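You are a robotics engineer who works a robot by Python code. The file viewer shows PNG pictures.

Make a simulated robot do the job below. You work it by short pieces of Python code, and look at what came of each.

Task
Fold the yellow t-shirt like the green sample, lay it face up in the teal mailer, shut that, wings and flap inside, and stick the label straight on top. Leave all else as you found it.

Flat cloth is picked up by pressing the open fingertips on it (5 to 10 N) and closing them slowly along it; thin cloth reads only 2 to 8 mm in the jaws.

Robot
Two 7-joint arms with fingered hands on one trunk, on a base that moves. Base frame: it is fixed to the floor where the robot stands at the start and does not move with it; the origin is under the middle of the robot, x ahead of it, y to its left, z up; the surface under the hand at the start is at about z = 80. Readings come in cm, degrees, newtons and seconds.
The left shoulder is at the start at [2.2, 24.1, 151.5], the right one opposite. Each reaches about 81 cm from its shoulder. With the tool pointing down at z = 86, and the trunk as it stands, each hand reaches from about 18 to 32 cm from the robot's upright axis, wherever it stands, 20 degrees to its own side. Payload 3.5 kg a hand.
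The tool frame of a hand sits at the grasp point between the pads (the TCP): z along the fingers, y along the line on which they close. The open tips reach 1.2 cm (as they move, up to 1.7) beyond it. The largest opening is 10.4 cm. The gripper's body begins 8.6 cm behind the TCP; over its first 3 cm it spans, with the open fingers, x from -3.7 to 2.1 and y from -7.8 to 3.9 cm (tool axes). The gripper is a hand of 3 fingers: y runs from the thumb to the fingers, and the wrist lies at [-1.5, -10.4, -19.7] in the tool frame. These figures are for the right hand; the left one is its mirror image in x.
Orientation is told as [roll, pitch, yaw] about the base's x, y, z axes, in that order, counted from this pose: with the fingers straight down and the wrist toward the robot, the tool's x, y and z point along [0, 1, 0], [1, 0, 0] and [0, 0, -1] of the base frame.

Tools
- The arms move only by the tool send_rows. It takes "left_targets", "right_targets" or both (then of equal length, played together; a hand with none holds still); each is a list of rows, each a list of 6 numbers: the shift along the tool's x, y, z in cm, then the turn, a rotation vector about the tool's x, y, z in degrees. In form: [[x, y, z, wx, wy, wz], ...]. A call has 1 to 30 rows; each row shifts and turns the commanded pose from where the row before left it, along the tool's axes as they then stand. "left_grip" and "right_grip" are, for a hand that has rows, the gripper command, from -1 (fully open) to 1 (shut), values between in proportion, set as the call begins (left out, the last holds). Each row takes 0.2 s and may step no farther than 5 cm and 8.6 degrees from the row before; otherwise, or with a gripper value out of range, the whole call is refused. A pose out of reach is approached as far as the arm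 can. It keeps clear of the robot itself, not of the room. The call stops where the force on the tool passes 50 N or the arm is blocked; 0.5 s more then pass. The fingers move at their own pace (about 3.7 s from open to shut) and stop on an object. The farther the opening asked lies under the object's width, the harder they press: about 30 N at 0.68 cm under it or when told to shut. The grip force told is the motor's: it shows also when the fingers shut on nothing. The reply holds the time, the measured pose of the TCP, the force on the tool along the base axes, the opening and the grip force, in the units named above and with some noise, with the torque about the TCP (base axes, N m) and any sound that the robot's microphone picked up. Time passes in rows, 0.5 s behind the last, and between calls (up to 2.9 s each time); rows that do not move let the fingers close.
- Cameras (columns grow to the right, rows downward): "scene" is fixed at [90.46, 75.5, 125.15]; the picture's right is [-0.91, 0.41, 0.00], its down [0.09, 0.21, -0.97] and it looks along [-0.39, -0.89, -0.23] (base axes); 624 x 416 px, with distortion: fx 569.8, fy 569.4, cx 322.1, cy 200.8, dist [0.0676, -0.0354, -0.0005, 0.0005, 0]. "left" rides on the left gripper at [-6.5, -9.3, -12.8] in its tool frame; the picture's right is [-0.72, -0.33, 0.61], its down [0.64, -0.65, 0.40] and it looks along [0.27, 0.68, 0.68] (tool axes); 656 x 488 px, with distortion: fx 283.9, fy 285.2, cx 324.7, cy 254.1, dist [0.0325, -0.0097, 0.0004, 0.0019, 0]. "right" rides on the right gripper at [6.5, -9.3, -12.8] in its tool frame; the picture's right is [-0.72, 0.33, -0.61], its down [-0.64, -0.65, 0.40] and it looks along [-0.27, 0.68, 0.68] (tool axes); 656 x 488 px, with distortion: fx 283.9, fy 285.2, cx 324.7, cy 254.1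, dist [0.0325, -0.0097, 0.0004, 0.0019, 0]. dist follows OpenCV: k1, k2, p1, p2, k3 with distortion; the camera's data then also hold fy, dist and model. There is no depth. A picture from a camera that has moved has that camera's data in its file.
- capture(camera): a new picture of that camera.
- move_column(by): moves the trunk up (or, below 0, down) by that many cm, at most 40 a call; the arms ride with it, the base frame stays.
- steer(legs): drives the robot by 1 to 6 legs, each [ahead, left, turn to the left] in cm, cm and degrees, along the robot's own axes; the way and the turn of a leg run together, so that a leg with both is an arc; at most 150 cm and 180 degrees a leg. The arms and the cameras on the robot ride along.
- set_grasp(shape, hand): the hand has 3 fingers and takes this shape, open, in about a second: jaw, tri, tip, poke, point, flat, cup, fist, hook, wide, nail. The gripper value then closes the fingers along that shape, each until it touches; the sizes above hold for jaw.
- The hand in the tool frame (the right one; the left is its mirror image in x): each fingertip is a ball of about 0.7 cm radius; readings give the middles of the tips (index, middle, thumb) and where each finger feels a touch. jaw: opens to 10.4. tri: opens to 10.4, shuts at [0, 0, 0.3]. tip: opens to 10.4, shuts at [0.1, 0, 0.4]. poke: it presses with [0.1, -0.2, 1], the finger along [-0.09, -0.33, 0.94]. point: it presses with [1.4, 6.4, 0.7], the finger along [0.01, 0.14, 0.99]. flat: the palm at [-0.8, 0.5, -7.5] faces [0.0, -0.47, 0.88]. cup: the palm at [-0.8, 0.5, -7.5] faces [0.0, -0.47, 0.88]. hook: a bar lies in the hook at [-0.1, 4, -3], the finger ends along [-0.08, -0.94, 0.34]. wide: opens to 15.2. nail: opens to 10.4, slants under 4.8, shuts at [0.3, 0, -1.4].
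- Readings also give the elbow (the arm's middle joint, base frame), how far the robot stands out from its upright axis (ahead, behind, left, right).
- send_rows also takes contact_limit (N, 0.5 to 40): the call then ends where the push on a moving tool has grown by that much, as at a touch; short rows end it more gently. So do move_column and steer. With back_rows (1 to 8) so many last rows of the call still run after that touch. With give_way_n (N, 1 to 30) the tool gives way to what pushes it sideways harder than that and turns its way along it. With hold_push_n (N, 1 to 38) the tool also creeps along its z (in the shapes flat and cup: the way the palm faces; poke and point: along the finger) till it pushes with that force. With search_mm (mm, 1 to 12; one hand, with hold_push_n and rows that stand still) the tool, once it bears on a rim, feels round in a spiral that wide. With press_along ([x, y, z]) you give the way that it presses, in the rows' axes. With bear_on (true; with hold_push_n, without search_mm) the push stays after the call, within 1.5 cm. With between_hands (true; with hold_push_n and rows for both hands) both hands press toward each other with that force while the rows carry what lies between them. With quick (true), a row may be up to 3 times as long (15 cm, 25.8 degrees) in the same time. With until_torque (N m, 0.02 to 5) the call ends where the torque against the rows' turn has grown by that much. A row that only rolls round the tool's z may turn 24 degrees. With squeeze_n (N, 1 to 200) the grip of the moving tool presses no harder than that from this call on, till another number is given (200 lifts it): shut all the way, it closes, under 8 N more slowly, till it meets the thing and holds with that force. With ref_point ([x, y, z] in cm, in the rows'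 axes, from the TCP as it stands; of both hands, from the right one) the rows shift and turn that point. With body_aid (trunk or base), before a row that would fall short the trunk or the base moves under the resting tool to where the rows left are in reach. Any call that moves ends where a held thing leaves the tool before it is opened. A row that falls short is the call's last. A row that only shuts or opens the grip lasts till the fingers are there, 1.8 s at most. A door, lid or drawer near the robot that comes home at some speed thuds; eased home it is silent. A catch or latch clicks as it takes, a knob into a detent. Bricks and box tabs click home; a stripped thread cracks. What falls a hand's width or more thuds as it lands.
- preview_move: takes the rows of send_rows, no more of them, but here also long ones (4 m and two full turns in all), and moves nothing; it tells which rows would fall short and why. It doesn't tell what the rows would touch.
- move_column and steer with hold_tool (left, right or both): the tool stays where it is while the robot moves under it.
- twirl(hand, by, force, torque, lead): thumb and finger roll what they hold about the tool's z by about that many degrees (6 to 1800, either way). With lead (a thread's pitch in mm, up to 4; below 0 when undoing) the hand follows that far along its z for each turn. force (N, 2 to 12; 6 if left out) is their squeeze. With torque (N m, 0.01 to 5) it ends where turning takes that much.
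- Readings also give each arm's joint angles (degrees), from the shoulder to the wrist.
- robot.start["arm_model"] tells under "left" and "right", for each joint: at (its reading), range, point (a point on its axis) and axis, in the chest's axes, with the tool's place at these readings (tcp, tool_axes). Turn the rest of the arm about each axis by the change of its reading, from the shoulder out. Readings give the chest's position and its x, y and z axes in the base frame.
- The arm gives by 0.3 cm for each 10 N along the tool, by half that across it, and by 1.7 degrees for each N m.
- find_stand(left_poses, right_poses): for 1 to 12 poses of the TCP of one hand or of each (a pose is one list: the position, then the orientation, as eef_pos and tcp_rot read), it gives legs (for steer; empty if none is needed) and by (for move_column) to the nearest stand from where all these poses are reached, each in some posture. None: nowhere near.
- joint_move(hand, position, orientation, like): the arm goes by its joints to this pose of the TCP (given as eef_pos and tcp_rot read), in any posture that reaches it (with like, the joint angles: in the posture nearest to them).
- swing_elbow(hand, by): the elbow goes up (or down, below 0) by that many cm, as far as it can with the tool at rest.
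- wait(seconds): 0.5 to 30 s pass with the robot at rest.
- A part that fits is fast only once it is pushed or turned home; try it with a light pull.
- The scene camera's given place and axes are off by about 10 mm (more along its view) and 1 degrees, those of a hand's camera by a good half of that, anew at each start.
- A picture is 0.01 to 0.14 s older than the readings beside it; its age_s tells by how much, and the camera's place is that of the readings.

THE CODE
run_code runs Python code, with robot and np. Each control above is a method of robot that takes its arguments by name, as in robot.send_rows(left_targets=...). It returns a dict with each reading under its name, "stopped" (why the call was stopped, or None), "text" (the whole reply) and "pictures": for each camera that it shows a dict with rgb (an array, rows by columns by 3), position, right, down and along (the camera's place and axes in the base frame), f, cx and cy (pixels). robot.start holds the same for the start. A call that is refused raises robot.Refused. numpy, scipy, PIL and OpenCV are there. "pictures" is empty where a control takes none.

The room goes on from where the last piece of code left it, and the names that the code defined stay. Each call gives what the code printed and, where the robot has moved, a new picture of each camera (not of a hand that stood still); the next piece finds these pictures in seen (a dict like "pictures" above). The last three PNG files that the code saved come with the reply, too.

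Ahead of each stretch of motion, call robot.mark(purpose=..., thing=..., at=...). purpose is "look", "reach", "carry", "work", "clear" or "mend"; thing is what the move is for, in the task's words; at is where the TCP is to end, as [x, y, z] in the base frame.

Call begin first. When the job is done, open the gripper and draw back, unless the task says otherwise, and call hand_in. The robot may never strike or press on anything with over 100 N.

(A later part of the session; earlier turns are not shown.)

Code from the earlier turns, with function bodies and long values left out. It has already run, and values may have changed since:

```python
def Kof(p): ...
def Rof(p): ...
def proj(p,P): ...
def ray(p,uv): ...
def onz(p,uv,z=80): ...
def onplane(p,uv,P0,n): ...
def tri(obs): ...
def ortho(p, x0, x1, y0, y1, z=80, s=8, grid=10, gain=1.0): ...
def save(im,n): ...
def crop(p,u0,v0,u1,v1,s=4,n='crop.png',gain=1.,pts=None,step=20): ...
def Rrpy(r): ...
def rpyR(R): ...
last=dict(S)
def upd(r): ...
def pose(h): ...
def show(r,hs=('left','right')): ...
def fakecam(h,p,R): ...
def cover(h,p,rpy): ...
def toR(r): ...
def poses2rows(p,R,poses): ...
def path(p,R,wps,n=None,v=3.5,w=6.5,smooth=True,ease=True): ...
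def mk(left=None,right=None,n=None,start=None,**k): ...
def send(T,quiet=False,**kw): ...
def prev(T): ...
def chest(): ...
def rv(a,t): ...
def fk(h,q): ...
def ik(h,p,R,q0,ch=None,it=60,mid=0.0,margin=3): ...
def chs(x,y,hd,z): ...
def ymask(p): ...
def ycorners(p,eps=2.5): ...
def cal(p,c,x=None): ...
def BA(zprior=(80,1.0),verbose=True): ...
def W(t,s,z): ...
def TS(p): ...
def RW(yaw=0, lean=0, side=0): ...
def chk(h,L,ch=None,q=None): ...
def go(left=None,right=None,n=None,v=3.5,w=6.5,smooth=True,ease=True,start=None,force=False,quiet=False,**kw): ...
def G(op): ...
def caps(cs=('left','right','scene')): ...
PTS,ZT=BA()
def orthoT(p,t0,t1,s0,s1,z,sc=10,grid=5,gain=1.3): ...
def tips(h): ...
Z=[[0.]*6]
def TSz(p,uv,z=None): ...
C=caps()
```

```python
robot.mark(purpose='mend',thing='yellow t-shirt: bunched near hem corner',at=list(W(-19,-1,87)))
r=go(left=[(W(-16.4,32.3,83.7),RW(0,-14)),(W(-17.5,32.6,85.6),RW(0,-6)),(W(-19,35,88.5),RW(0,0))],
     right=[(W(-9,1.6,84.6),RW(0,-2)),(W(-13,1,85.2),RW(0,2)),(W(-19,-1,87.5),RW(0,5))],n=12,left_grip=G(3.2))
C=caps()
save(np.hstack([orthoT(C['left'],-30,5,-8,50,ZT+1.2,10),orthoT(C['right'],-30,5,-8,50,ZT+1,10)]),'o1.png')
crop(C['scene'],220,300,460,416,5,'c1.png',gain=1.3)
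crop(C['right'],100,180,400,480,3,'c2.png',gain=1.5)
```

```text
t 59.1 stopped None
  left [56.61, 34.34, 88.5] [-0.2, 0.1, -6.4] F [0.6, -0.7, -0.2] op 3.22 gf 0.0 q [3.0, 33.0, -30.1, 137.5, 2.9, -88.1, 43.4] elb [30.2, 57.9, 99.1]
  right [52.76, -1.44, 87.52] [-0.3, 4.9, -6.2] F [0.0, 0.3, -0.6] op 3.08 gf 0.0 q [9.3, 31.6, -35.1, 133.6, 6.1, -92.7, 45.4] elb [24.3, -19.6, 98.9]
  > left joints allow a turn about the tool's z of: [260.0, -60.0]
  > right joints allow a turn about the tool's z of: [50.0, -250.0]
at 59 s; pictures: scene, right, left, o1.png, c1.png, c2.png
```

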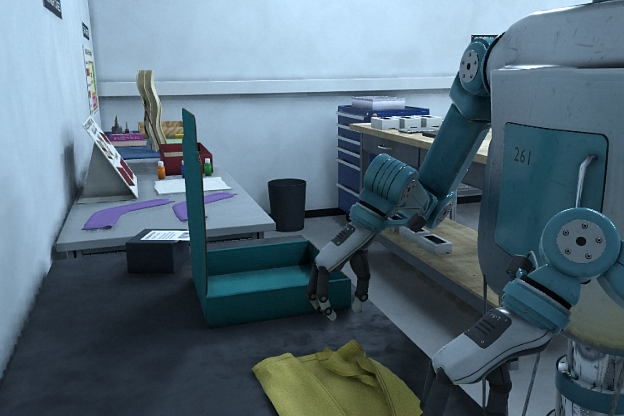

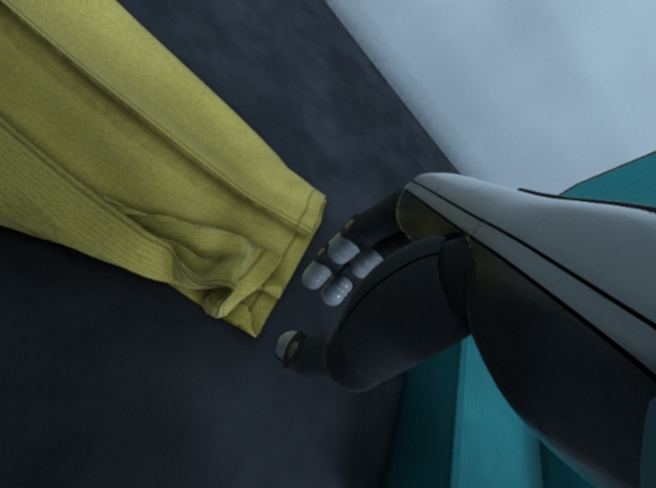

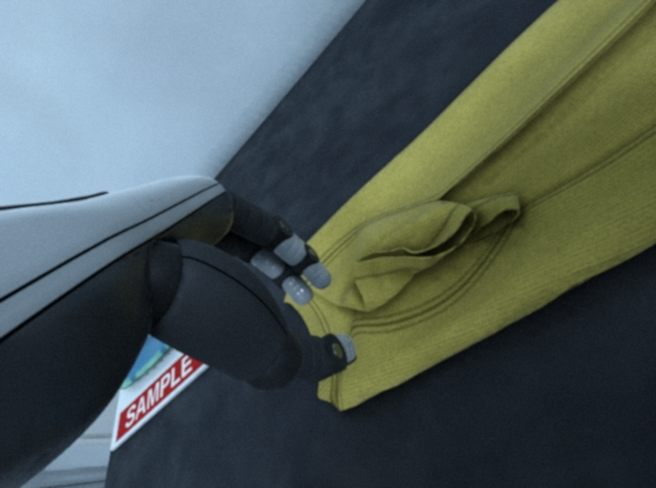

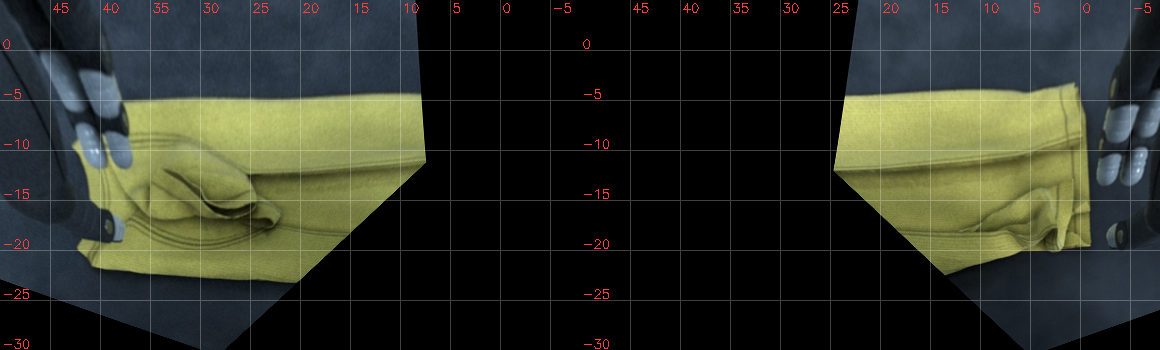

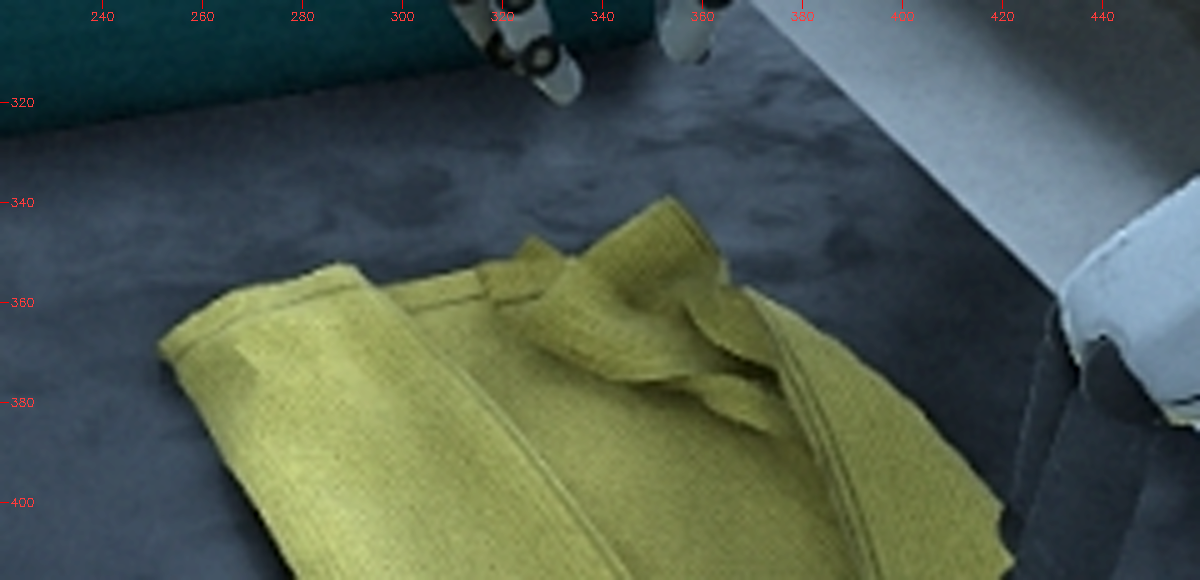

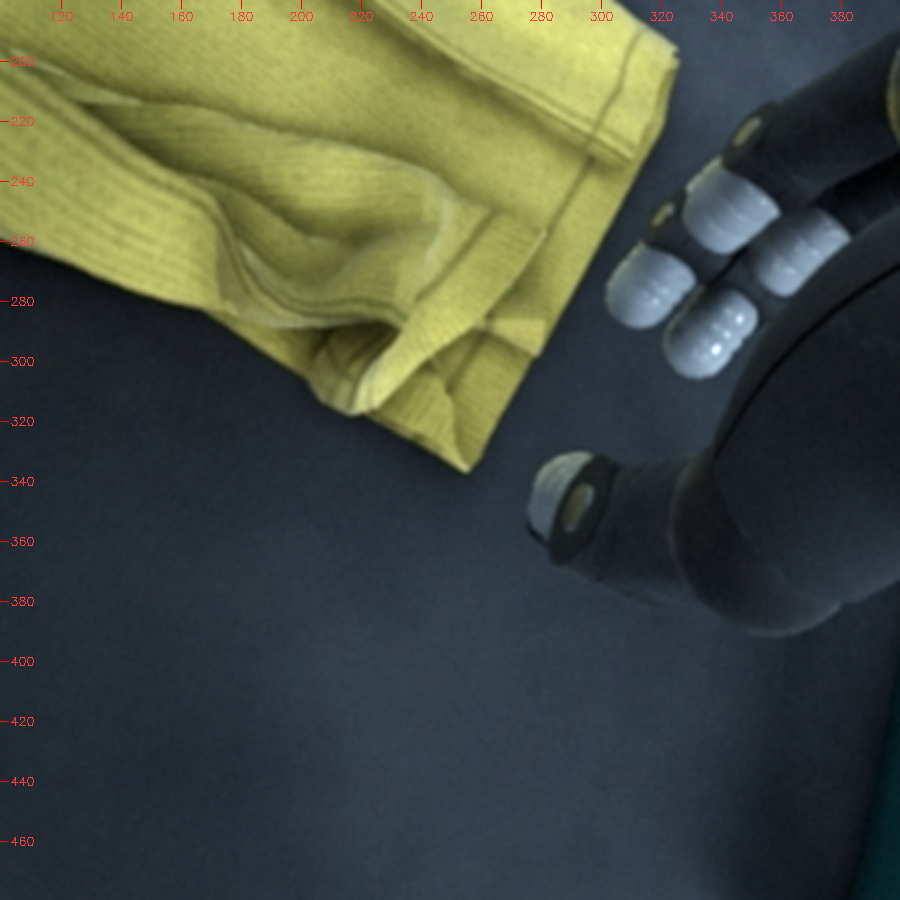

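```python
X,e=tri([(C['scene'],(353.5,339)),(C['right'],(219,316))]);print(TS(X).round(1),e)
X2,e=tri([(C['scene'],(326,347)),(C['right'],(281,286))]);print(TS(X2).round(1),e)
X3,e=tri([(C['scene'],(322,364)),(C['right'],(243,238))]);print(TS(X3).round(1),e)
X4,e=tri([(C['scene'],(288,352)),(C['right'],(309,233))]);print('far corner',TS(X4).round(1),e)
CA=C
tt=TS(X)
r=go(right=[(W(tt[0]+.3,tt[1]-.2,86.2),RW(75,0))],right_grip=G(2.8))
C=caps()
crop(C['right'],180,220,440,480,4,'c2.png',gain=1.5)
crop(C['right'],280,40,520,240,4,'c1.png',gain=1.5)
```

```text
[-20.2   2.   83.4] [0.5, 0.5]
[-15.7  -0.3  82. ] [0.16, 0.16]
[-13.9   4.   81.4] [0.17, 0.17]
far corner [-9.5 -0.  82.2] [0.1, 0.1]
t 62.0 stopped None
  right [52.24, 1.46, 86.16] [0.1, 0.0, 69.0] F [0.9, -2.9, 1.6] op 2.66 gf 0.1 q [25.5, 48.5, -45.5, 119.0, 64.3, -60.9, -27.9] elb [28.6, -27.0, 105.7]
  > right joints allow a turn about the tool's z of: [130.0, -200.0]
at 62 s; pictures: scene, right, c2.png, c1.png
```

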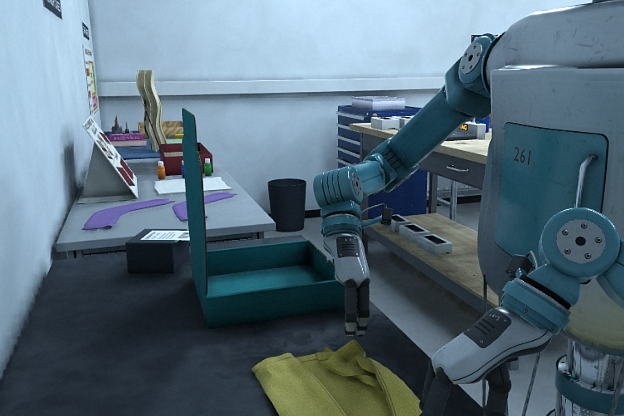

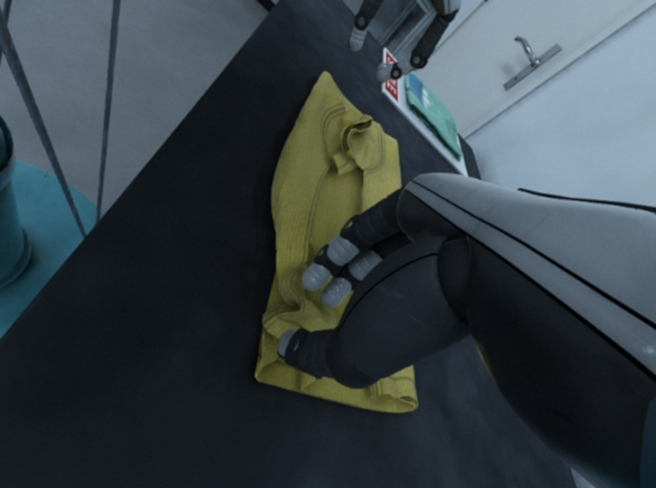

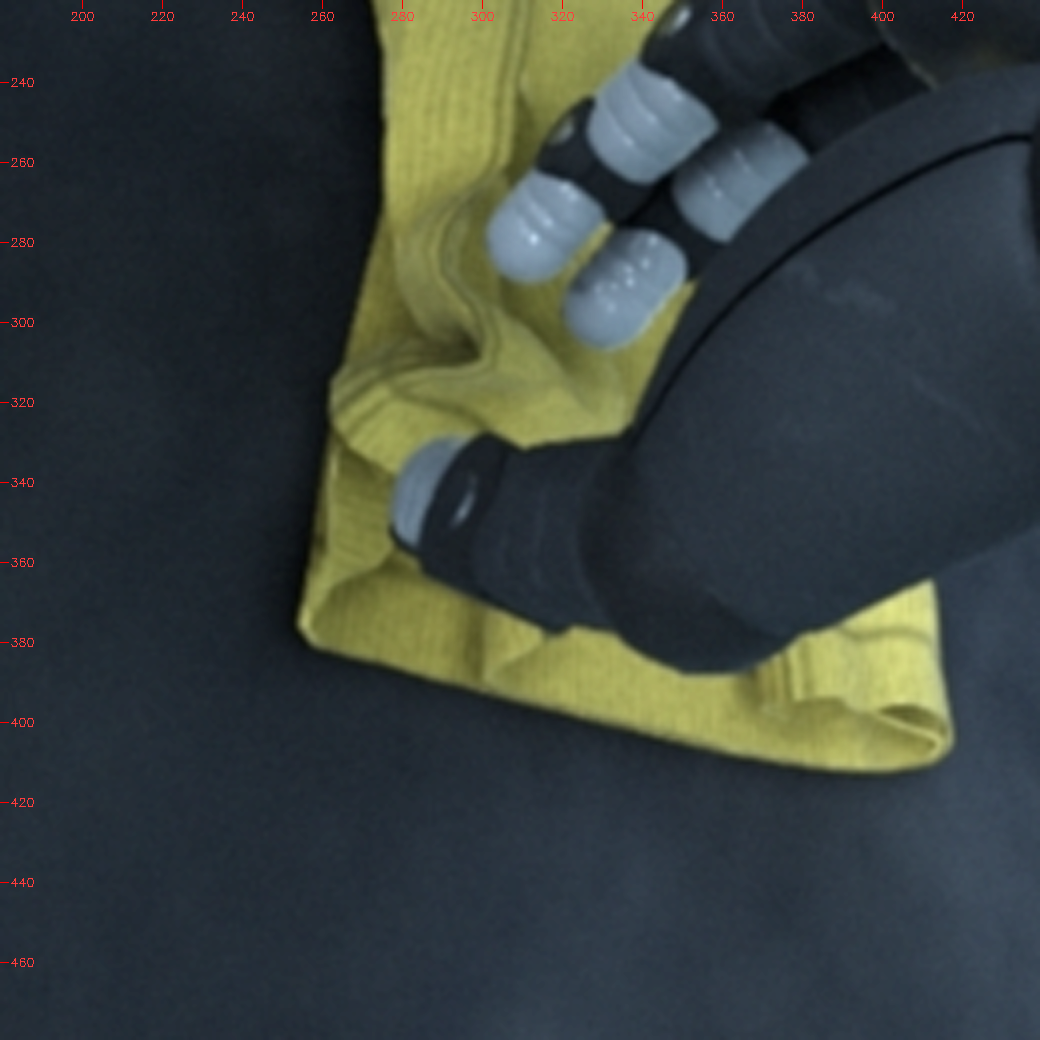

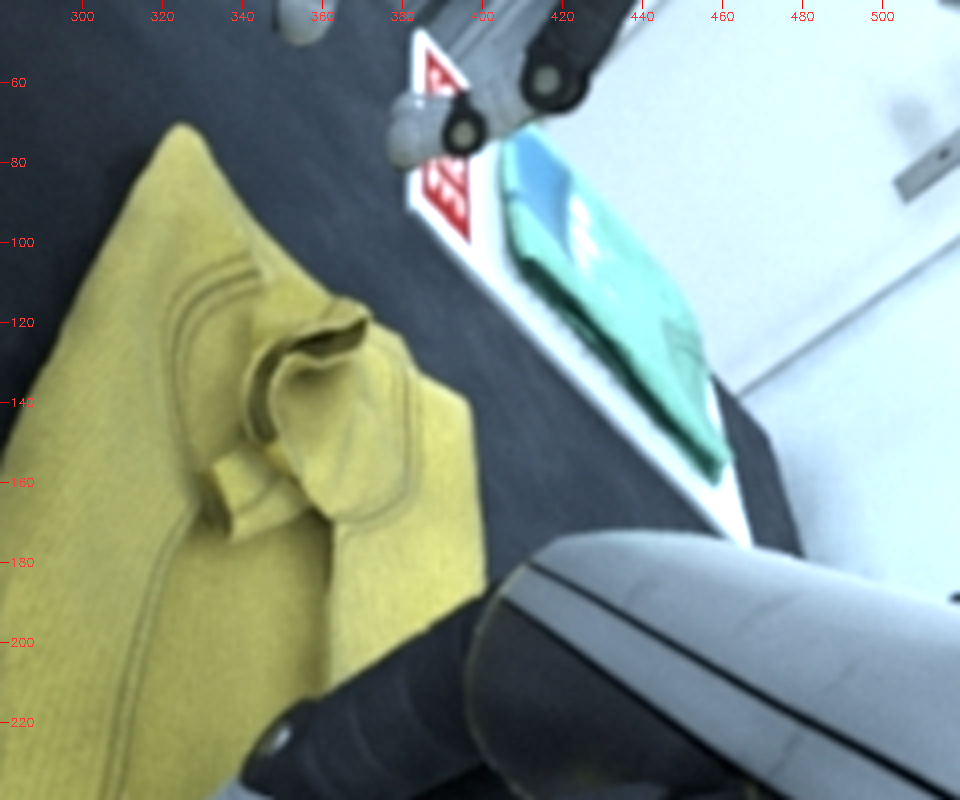

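```python
X,e=tri([(CA['scene'],(353.5,339)),(CA['right'],(219,316)),(C['right'],(263,327))]);print(TS(X).round(1),e)
for a,b in[((371,119),(358,259)),((350,138),(468,207)),((342,135),(440,250))]:
    Xc,e=tri([(C['right'],a),(C['left'],b)]);print('cuff',TS(Xc).round(1),e)
r=go(right=[(W(-19.9,2.0,83.0),RW(75,0))],n=4,quiet=True)
r=send({'right_targets':Z*5},right_grip=1)
r=go(right=[(W(-19.8,1.5,85.6),RW(75,6)),(W(-17.3,0.9,86.0),RW(75,13)),(W(-13.6,0.5,83.4),RW(75,20))],n=10)
C=caps()
crop(C['right'],180,220,440,480,4,'c2.png',gain=1.5)
crop(C['scene'],220,300,460,416,5,'c1.png',gain=1.3)
```

```text
[-20.4   1.6  83. ] [0.63, 0.57, 0.44]
cuff [-14.2  32.8  84.3] [0.05, 0.05]
cuff [-17.   25.   84.3] [0.21, 0.21]
cuff [-17.   27.9  82.5] [0.16, 0.16]
t 65.4 stopped None
  right [52.1, 1.63, 83.05] [0.2, 0.0, 68.4] F [0.8, -2.3, 1.5] op 0.0 gf 29.6 q [23.2, 46.8, -47.1, 114.9, 62.2, -57.3, -30.4] elb [28.1, -26.3, 104.7]
  > left_mean force: [0.06, -0.49, 0.75]
  > right_mean force: [0.95, -2.12, 1.88]
  > right joints allow a turn about the tool's z of: [120.0, -210.0]
t 67.9 stopped None
  right [58.37, -0.43, 83.35] [19.6, 4.9, 70.0] F [-0.9, -1.3, 1.2] op 0.0 gf 2.9 q [41.3, 33.8, -47.9, 82.0, 83.0, -77.0, -41.6] elb [36.9, -21.7, 105.1]
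  > right joints allow a turn about the tool's z of: [220.0, -70.0]
at 68 s; pictures: scene, right, c2.png, c1.png
```

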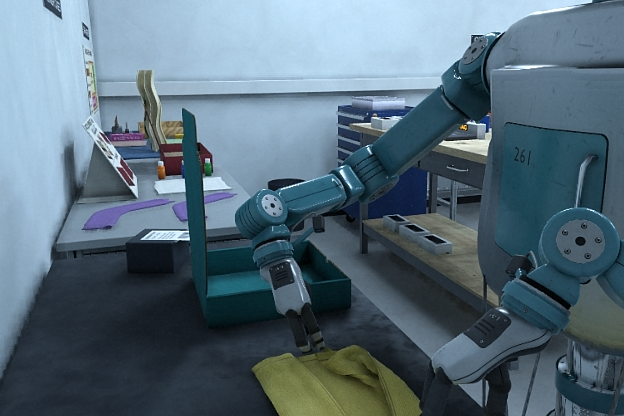

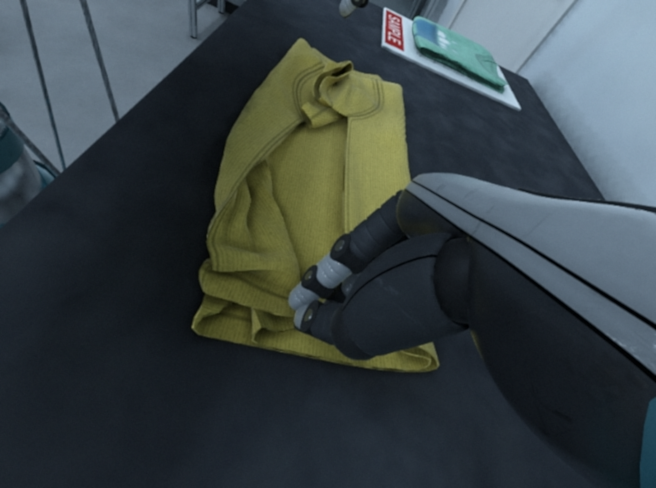

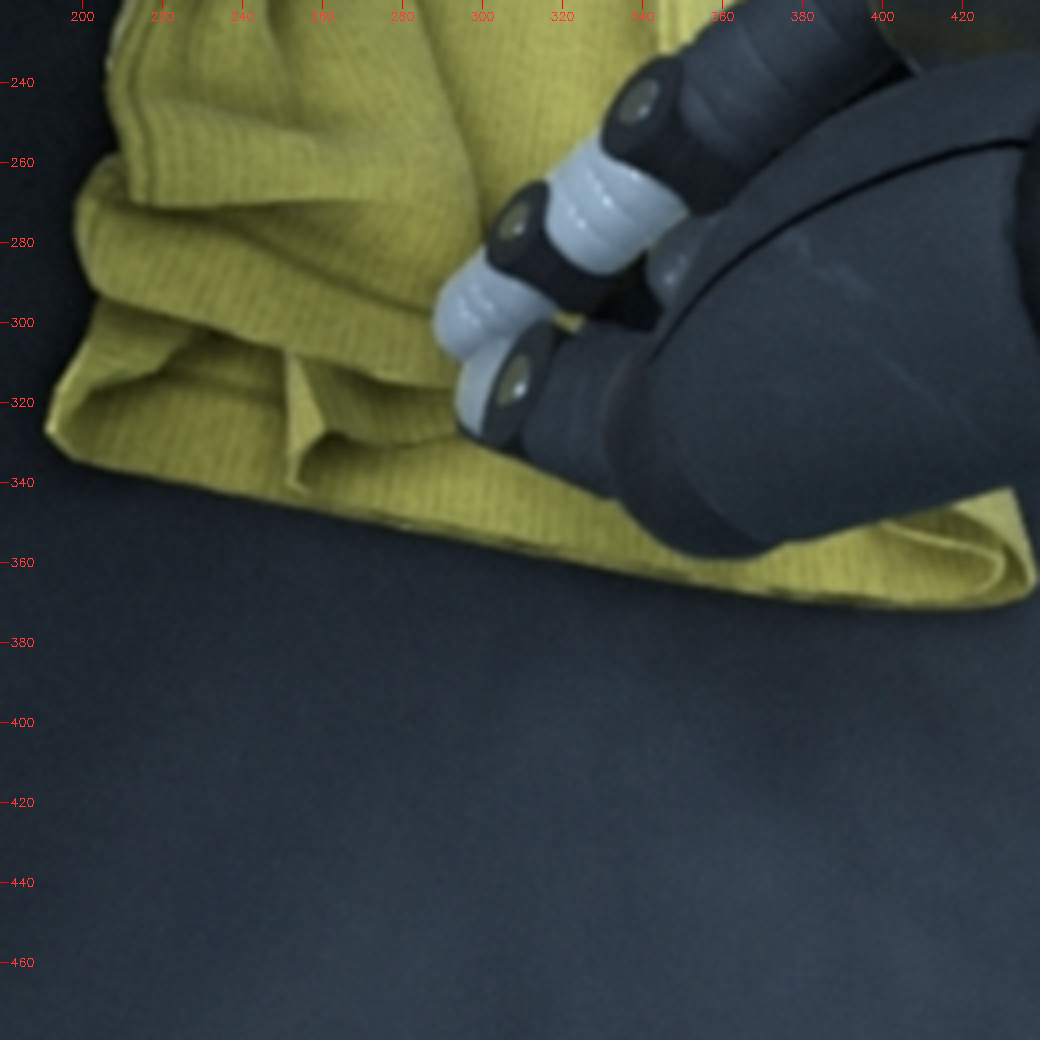

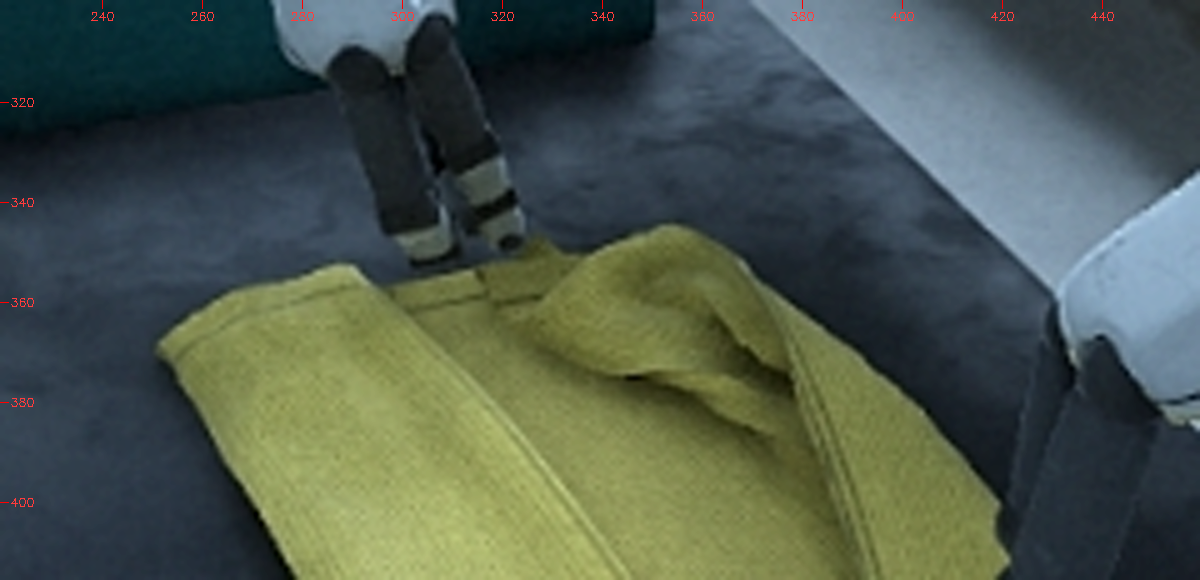

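```python
save(np.hstack([orthoT(C['left'],-28,2,15,50,ZT+.7,16),orthoT(C['right'],-28,2,-5,50,ZT+.7,16)]),'o1.png')
print(last['chest position'],last['chest axes'],TS(last['chest position']))
ql=last['left_joint angles'];qr=last['right_joint angles']
chk('left',[(W(-10,29.5,83.3),RW(-70)),(W(-20,29.5,83.1),RW(-70)),(W(-7,40,81.5),RW(-80)),(W(-7,22,101),RW(-80,0,-10)),(W(-6,2,84),RW(-80,0,-15)),(W(-6,2,84),RW(-60,0,-15)),(W(-6,2,84),RW(-70,0,0))],q=ql)
chk('right',[(W(-19.5,40,81.5),RW(80)),(W(-19.5,22,101),RW(80,0,-10)),(W(-18.5,2,84),RW(80,0,-25))],q=qr)
```

```text
[22.44, 19.27, 125.42] [[0.9896, -0.1107, -0.0921], [0.1111, 0.9938, -0.0001], [0.0916, -0.0102, 0.9957]] [-51.37165001  16.30727675 125.42      ]
left [-10.   29.5  83.3] [ 40.  39. -54.  95.  69. -56. -32.] 0.0 elb [-34.  57. 106.] wr [-12.  40. 103.]
left [-20.   29.5  83.1] [ 28.  49. -55. 117.  56. -52. -18.] 0.0 elb [-39.  62. 106.] wr [-22.  40. 103.]
left [-7.  40.  81.5] [ 40.  40. -44.  75.  86. -66. -69.] 0.0 elb [-34.  58. 106.] wr [ -7.  51. 101.]
left [ -7.  22. 101.] [ 78.  28. -72.  95.  82. -74. -18.] 0.0 elb [-22.  52. 118.] wr [ -7.  29. 122.]
left [-6.  2. 84.] [ 65. -20. -70.  28.  61. -59. -35.] 3.02 elb [-25.  27. 112.] wr [ -5.   9. 105.]
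left [-6.  2. 84.] [ 61. -16. -74.  46.  42. -60.   0.] 0.0 elb [-26.  29. 110.] wr [-10.   6. 106.]
left [-6.  2. 84.] [ 57.  -7. -69.  54.  57. -50. -18.] 0.0 elb [-25.  34. 108.] wr [ -8.  12. 104.]
right [-19.5  40.   81.5] [ 48. -17. -77.  59.  44. -50. -10.] 0.0 elb [-30.   4. 105.] wr [-20.  29. 101.]
right [-19.5  22.  101. ] [ 65.  26. -71. 119.  65. -60.   7.] 0.0 elb [-25. -19. 112.] wr [-20.   8. 119.]
right [-18.5   2.   84. ] [ 11.  39. -25.  99.  97. -61. -73.] 0.0 elb [-45. -26. 101.] wr [-19. -16.  97.]
at 68 s; pictures: o1.png
```

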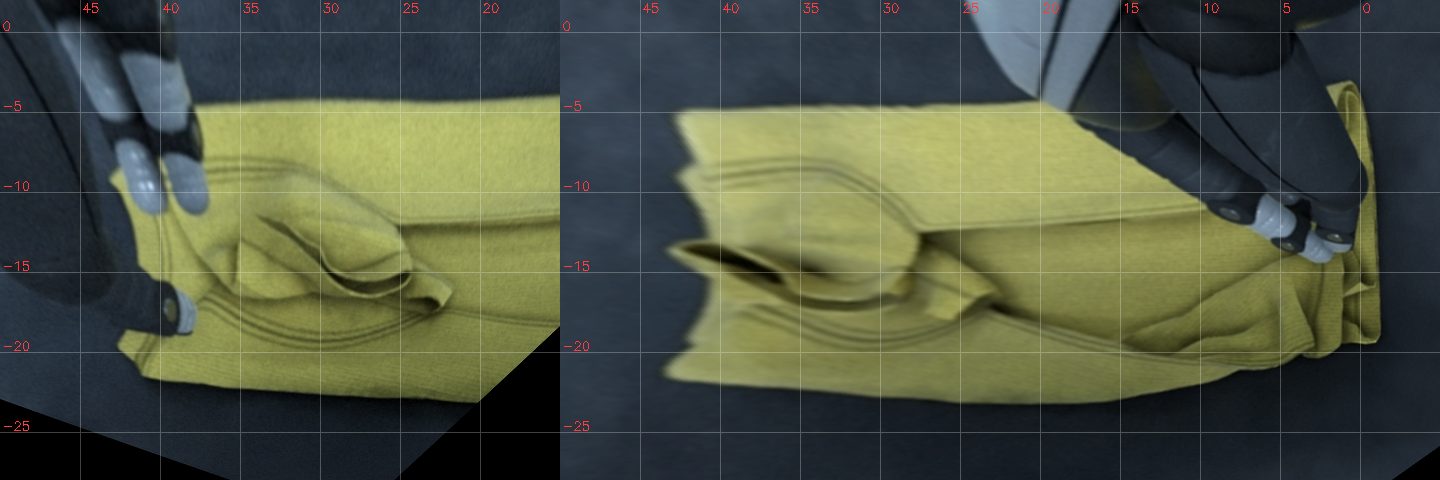

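```python
robot.mark(purpose='work',thing='yellow t-shirt: smooth the far cuff down',at=list(W(-20,29.5,83.3)))
r=go(left=[(W(-12,31,87),RW(-40)),(W(-9.8,29.6,84.2),RW(-66)),(W(-12,29.5,83.3),RW(-72)),(W(-20.5,29.5,83.2),RW(-76))],
     right=[(W(-15,2,86.5),RW(77,10)),(W(-19,10,88),RW(80,0))],left_grip=G(2.6),right_grip=G(2.6),n=19,quiet=True)
C6=caps()
robot.mark(purpose='reach',thing='yellow t-shirt, the two collar tips',at=list(W(-8.5,40.2,81.5)))
r=go(left=[(W(-19.5,31,86.3),RW(-78)),(W(-11,38,87),RW(-80)),(W(-8.5,40.2,85.5),RW(-80))],
     right=[(W(-20,22,88),RW(80)),(W(-19.8,35,87),RW(80)),(W(-19.7,40.2,85.5),RW(80))])
C=caps()
save(np.hstack([orthoT(C['left'],-28,2,15,50,ZT+.7,16),orthoT(C['right'],-28,2,15,50,ZT+.7,16)]),'o1.png')
save(np.hstack([C6['left']['rgb'],C6['right']['rgb']]),'c1.png')
```

```text
t 74.7 stopped None
  left [67.69, 38.34, 85.43] [-0.5, -0.2, -86.2] F [1.3, 0.0, 4.7] op 2.52 gf 0.0 q [38.0, 44.0, -39.6, 85.4, 85.2, -70.4, -62.0] elb [43.4, 60.9, 107.0]
  right [56.46, 39.62, 85.56] [-0.1, 0.1, 74.1] F [0.8, -2.9, 1.6] op 2.69 gf 0.0 q [54.7, -15.2, -81.6, 66.8, 47.8, -53.6, -2.1] elb [44.6, 3.3, 107.01]
  > left joints allow a turn about the tool's z of: [130.0, -60.0]
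  > right joints allow a turn about the tool's z of: [30.0, -30.0]
at 75 s; pictures: scene, right, left, o1.png, c1.png
```

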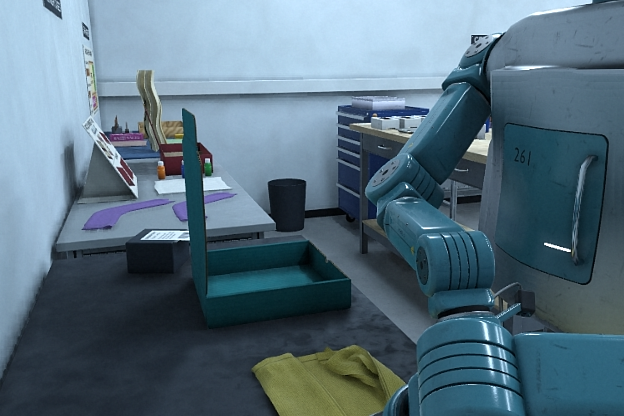

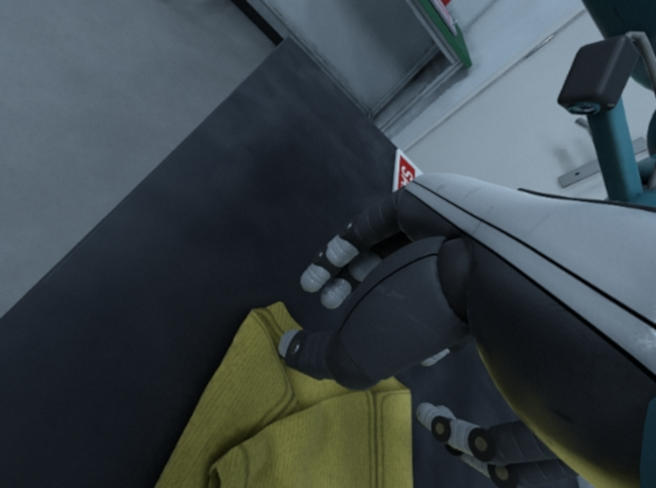

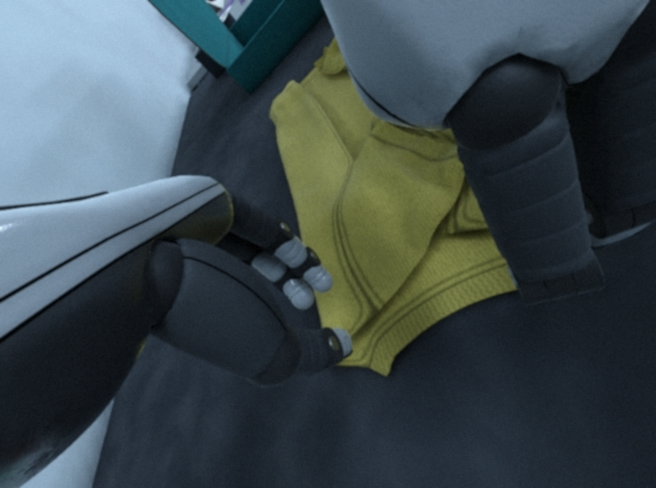

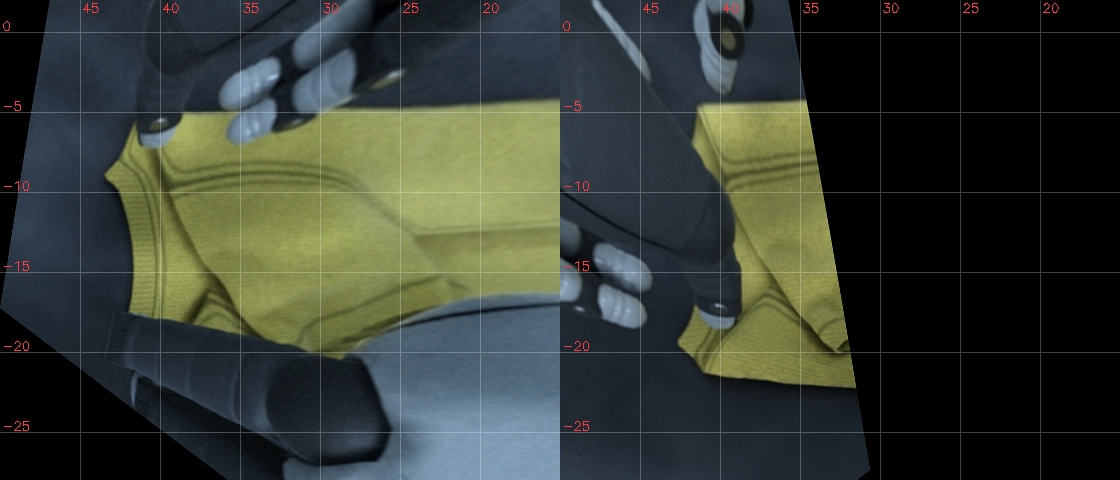

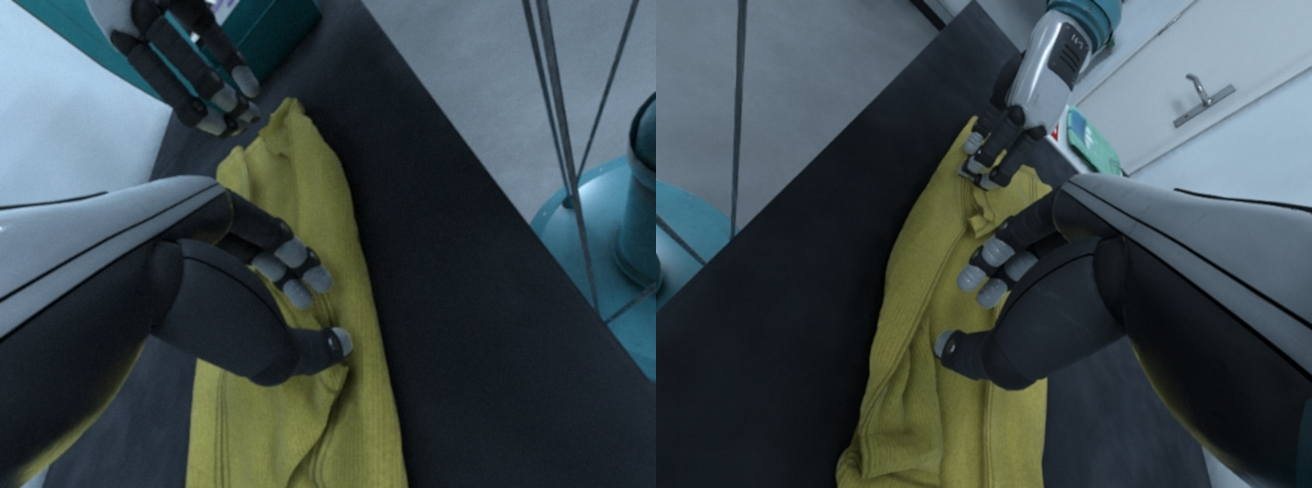

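```python
r=go(left=[(W(-8.0,39.5,82.0),RW(-80,0,4))],right=[(W(-19.6,39.1,82.0),RW(80,0,0))],n=4,quiet=True,left_grip=G(3.1),right_grip=G(3.1))
r=send({'left_targets':Z*6,'right_targets':Z*6},hold_push_n=7)
print(TS(tips('left')).round(1),TS(tips('right')).round(1))
r=send({'left_targets':[[0,.3,0,0,0,0]]*5+Z*3,'right_targets':[[0,-.3,0,0,0,0]]*5+Z*3},hold_push_n=7,left_grip=1,right_grip=1)
print(TS(tips('left')).round(1),TS(tips('right')).round(1))
C=caps()
save(np.hstack([crop(C['left'],220,140,560,480,2,None,gain=1.3),crop(C['right'],140,140,480,480,2,None,gain=1.3)]),'c1.png')
```

```text
t 77.6 stopped None
  left [68.03, 37.67, 81.68] [-0.5, -3.7, -86.2] F [0.8, 0.5, 4.7] op 3.04 gf 0.1 q [35.8, 40.1, -39.0, 77.1, 87.4, -67.1, -70.7] elb [43.2, 59.3, 105.4]
  right [56.46, 38.57, 81.51] [0.3, 0.0, 73.6] F [1.4, -3.5, 6.8] op 2.87 gf 0.1 q [53.6, -14.1, -86.3, 62.1, 50.1, -46.4, -3.5] elb [44.2, 2.8, 106.3]
  > left_mean force: [1.1, 0.88, 4.94]
  > right_mean force: [1.09, -2.74, 3.81]
  > left joints allow a turn about the tool's z of: [120.0, -70.0]
  > right joints allow a turn about the tool's z of: [30.0, -30.0]
[[-8.2 37.1 81.4]
 [-6.6 37.4 81.4]
 [-8.3 41.7 81.3]] [[-19.7  41.5  81.1]
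 [-18.2  41.   81. ]
 [-20.1  37.   81.2]]
t 79.7 stopped None
  left [68.15, 36.12, 81.52] [-0.4, -3.7, -86.3] F [0.9, 1.7, 7.2] op 0.0 gf 29.9 q [36.4, 38.4, -39.9, 77.1, 85.9, -66.4, -69.1] elb [43.6, 58.5, 105.1]
  right [56.04, 37.16, 81.53] [0.3, -0.2, 73.6] F [1.3, -2.2, 7.2] op 0.0 gf 29.9 q [53.2, -10.7, -86.3, 67.3, 48.7, -47.4, -1.8] elb [44.3, 1.1, 105.8]
  > left_mean force: [0.77, 0.32, 7.15]
  > right_mean force: [1.43, -1.43, 7.44]
  > left joints allow a turn about the tool's z of: [120.0, -70.0]
  > right joints allow a turn about the tool's z of: [40.0, -40.0]
[[-8.4 38.1 81.3]
 [-6.6 37.9 81.1]
 [-7.7 38.4 81.2]] [[-20.6  38.1  81.1]
 [-18.7  37.5  81.2]
 [-20.   36.9  81.2]]
at 80 s; pictures: scene, right, left, c1.png
```

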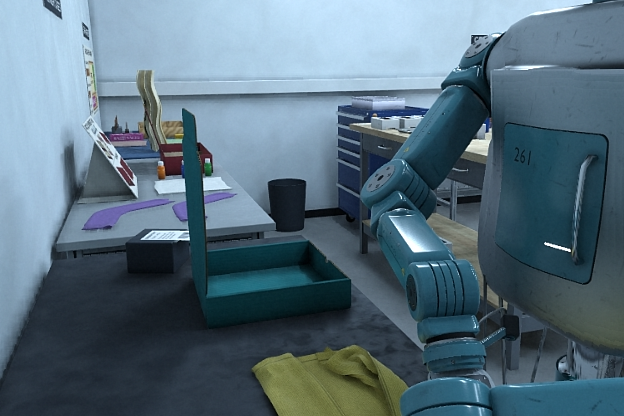

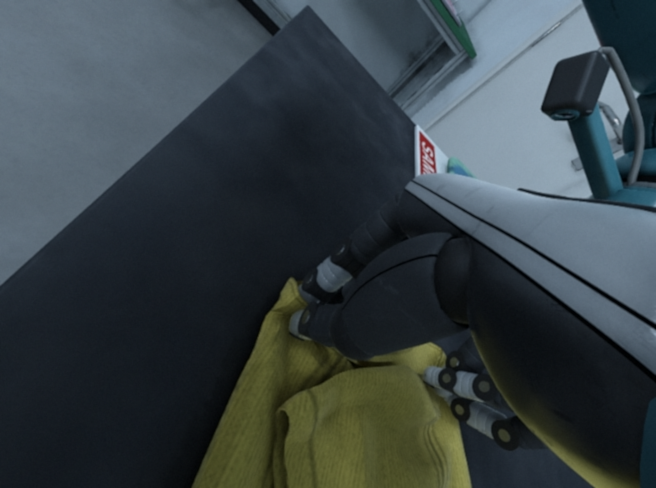

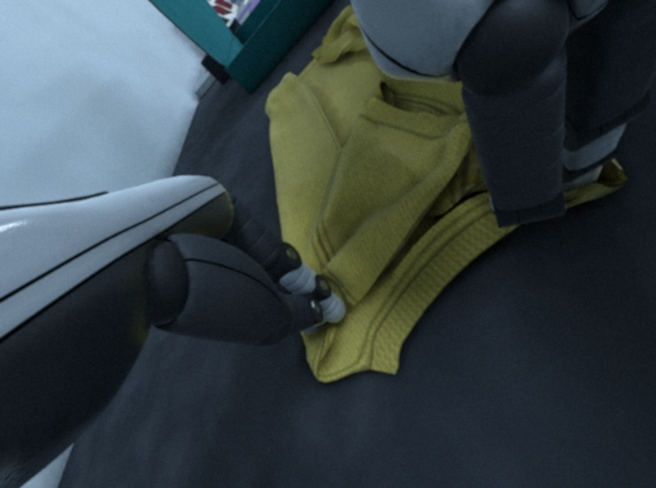

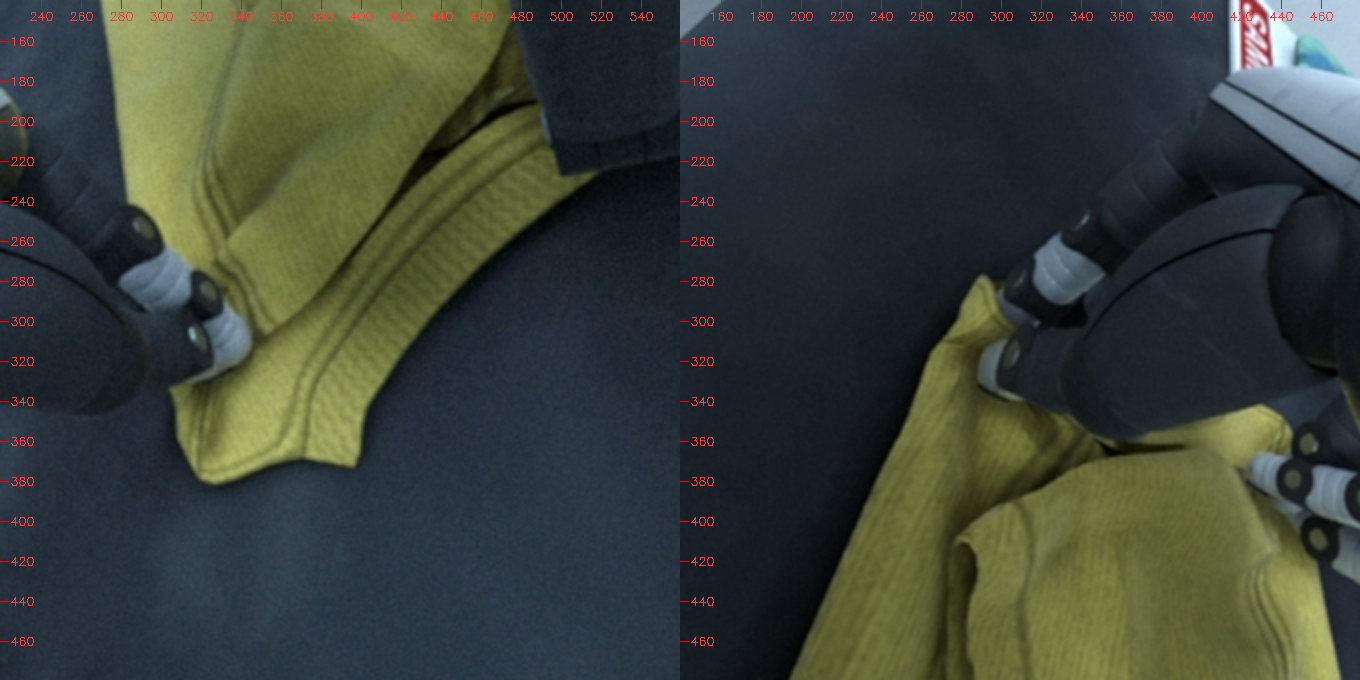

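```python
print(TSz(C['left'],[(398,373),(323,381),(345,310),(430,300)],ZT+.4))
robot.mark(purpose='mend',thing='yellow t-shirt, far collar tip: pinch again',at=list(W(-8.2,39.5,81.5)))
r=go(left=[(W(-7.8,38.3,82.7),RW(-80,0,6)),(W(-8.2,39.5,82.7),RW(-80,0,9))],n=7,left_grip=G(3.2),quiet=True)
r=go(left=[(W(-8.2,39.5,81.9),RW(-80,0,9))],n=2,quiet=True)
r=send({'left_targets':Z*6},hold_push_n=9)
print(TS(tips('left')).round(2));print({k:v for k,v in r.items() if 'touch' in k or 'feel' in k})
C=caps(('left',));crop(C['left'],220,140,560,480,3,'c1.png',gain=1.3)
```

```text
[[-10.5, 42.4], [-6.2, 41.3], [-8.6, 38.1], [-13.3, 39.9]]
t 84.3 stopped None
  left [67.93, 37.61, 81.57] [-1.5, -8.8, -86.1] F [0.5, 2.2, 8.5] op 3.33 gf 0.1 q [34.2, 39.2, -36.0, 73.5, 92.7, -68.0, -76.5] elb [42.8, 59.1, 104.9]
  > left_mean force: [0.84, 0.86, 6.31]
  > left_touch: [-, -, [-0.41, -2.72, 1.19]]
  > right_mean force: [1.71, -2.09, 5.86]
  > left joints allow a turn about the tool's z of: [110.0, -140.0]
[[-8.34 37.07 81.51]
 [-6.59 37.35 81.51]
 [-8.54 41.77 80.86]]
{'left_touch': [None, None, [-0.41, -2.72, 1.19]]}
at 84 s; pictures: scene, left, c1.png
```

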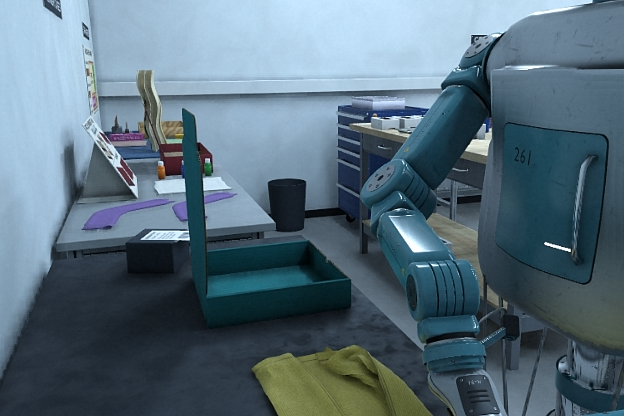

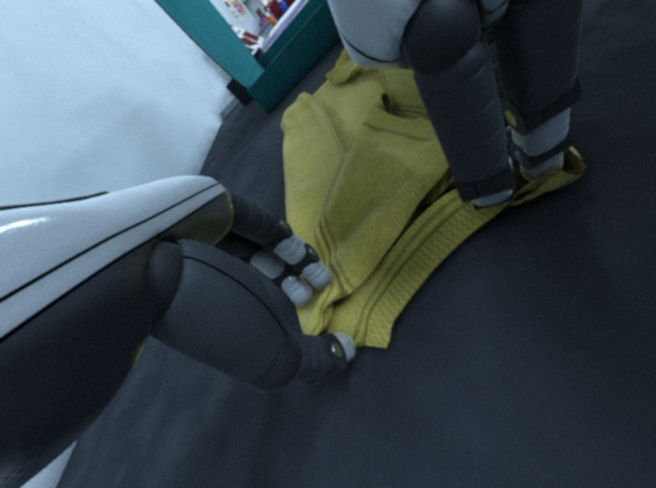

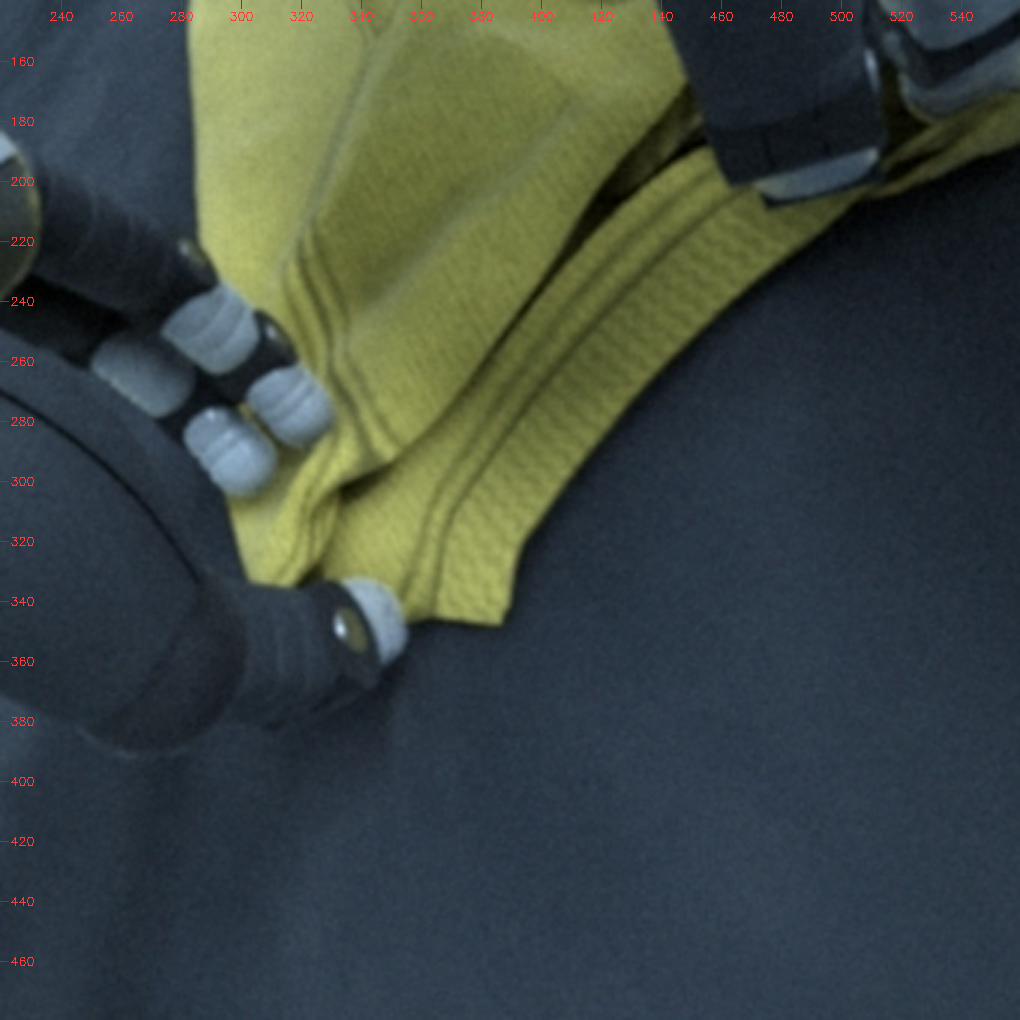

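```python
r=send({'left_targets':[[0,.32,0,0,0,0]]*5+Z*3},hold_push_n=9,left_grip=1)
print(TS(tips('left')).round(2))
C=caps(('left','right'))
save(np.hstack([crop(C['left'],220,140,560,480,2,None,gain=1.3),crop(C['right'],220,140,560,480,2,None,gain=1.3)]),'c1.png')
```

```text
t 86.4 stopped None
  left [67.98, 35.93, 81.53] [-1.4, -9.0, -86.2] F [0.3, 1.8, 9.9] op 0.0 gf 30.3 q [34.7, 37.7, -36.8, 74.0, 91.4, -67.1, -74.8] elb [43.1, 58.3, 104.6]
  > left_mean force: [0.38, 1.5, 9.08]
  > left_touch: [-, -, [-0.21, -1.7, 1.27]]
  > right_mean force: [1.81, -1.91, 5.67]
  > left joints allow a turn about the tool's z of: [110.0, -70.0]
[[-8.55 37.57 81.27]
 [-6.72 37.58 81.19]
 [-8.1  38.85 80.97]]
at 87 s; pictures: scene, left, c1.png
```

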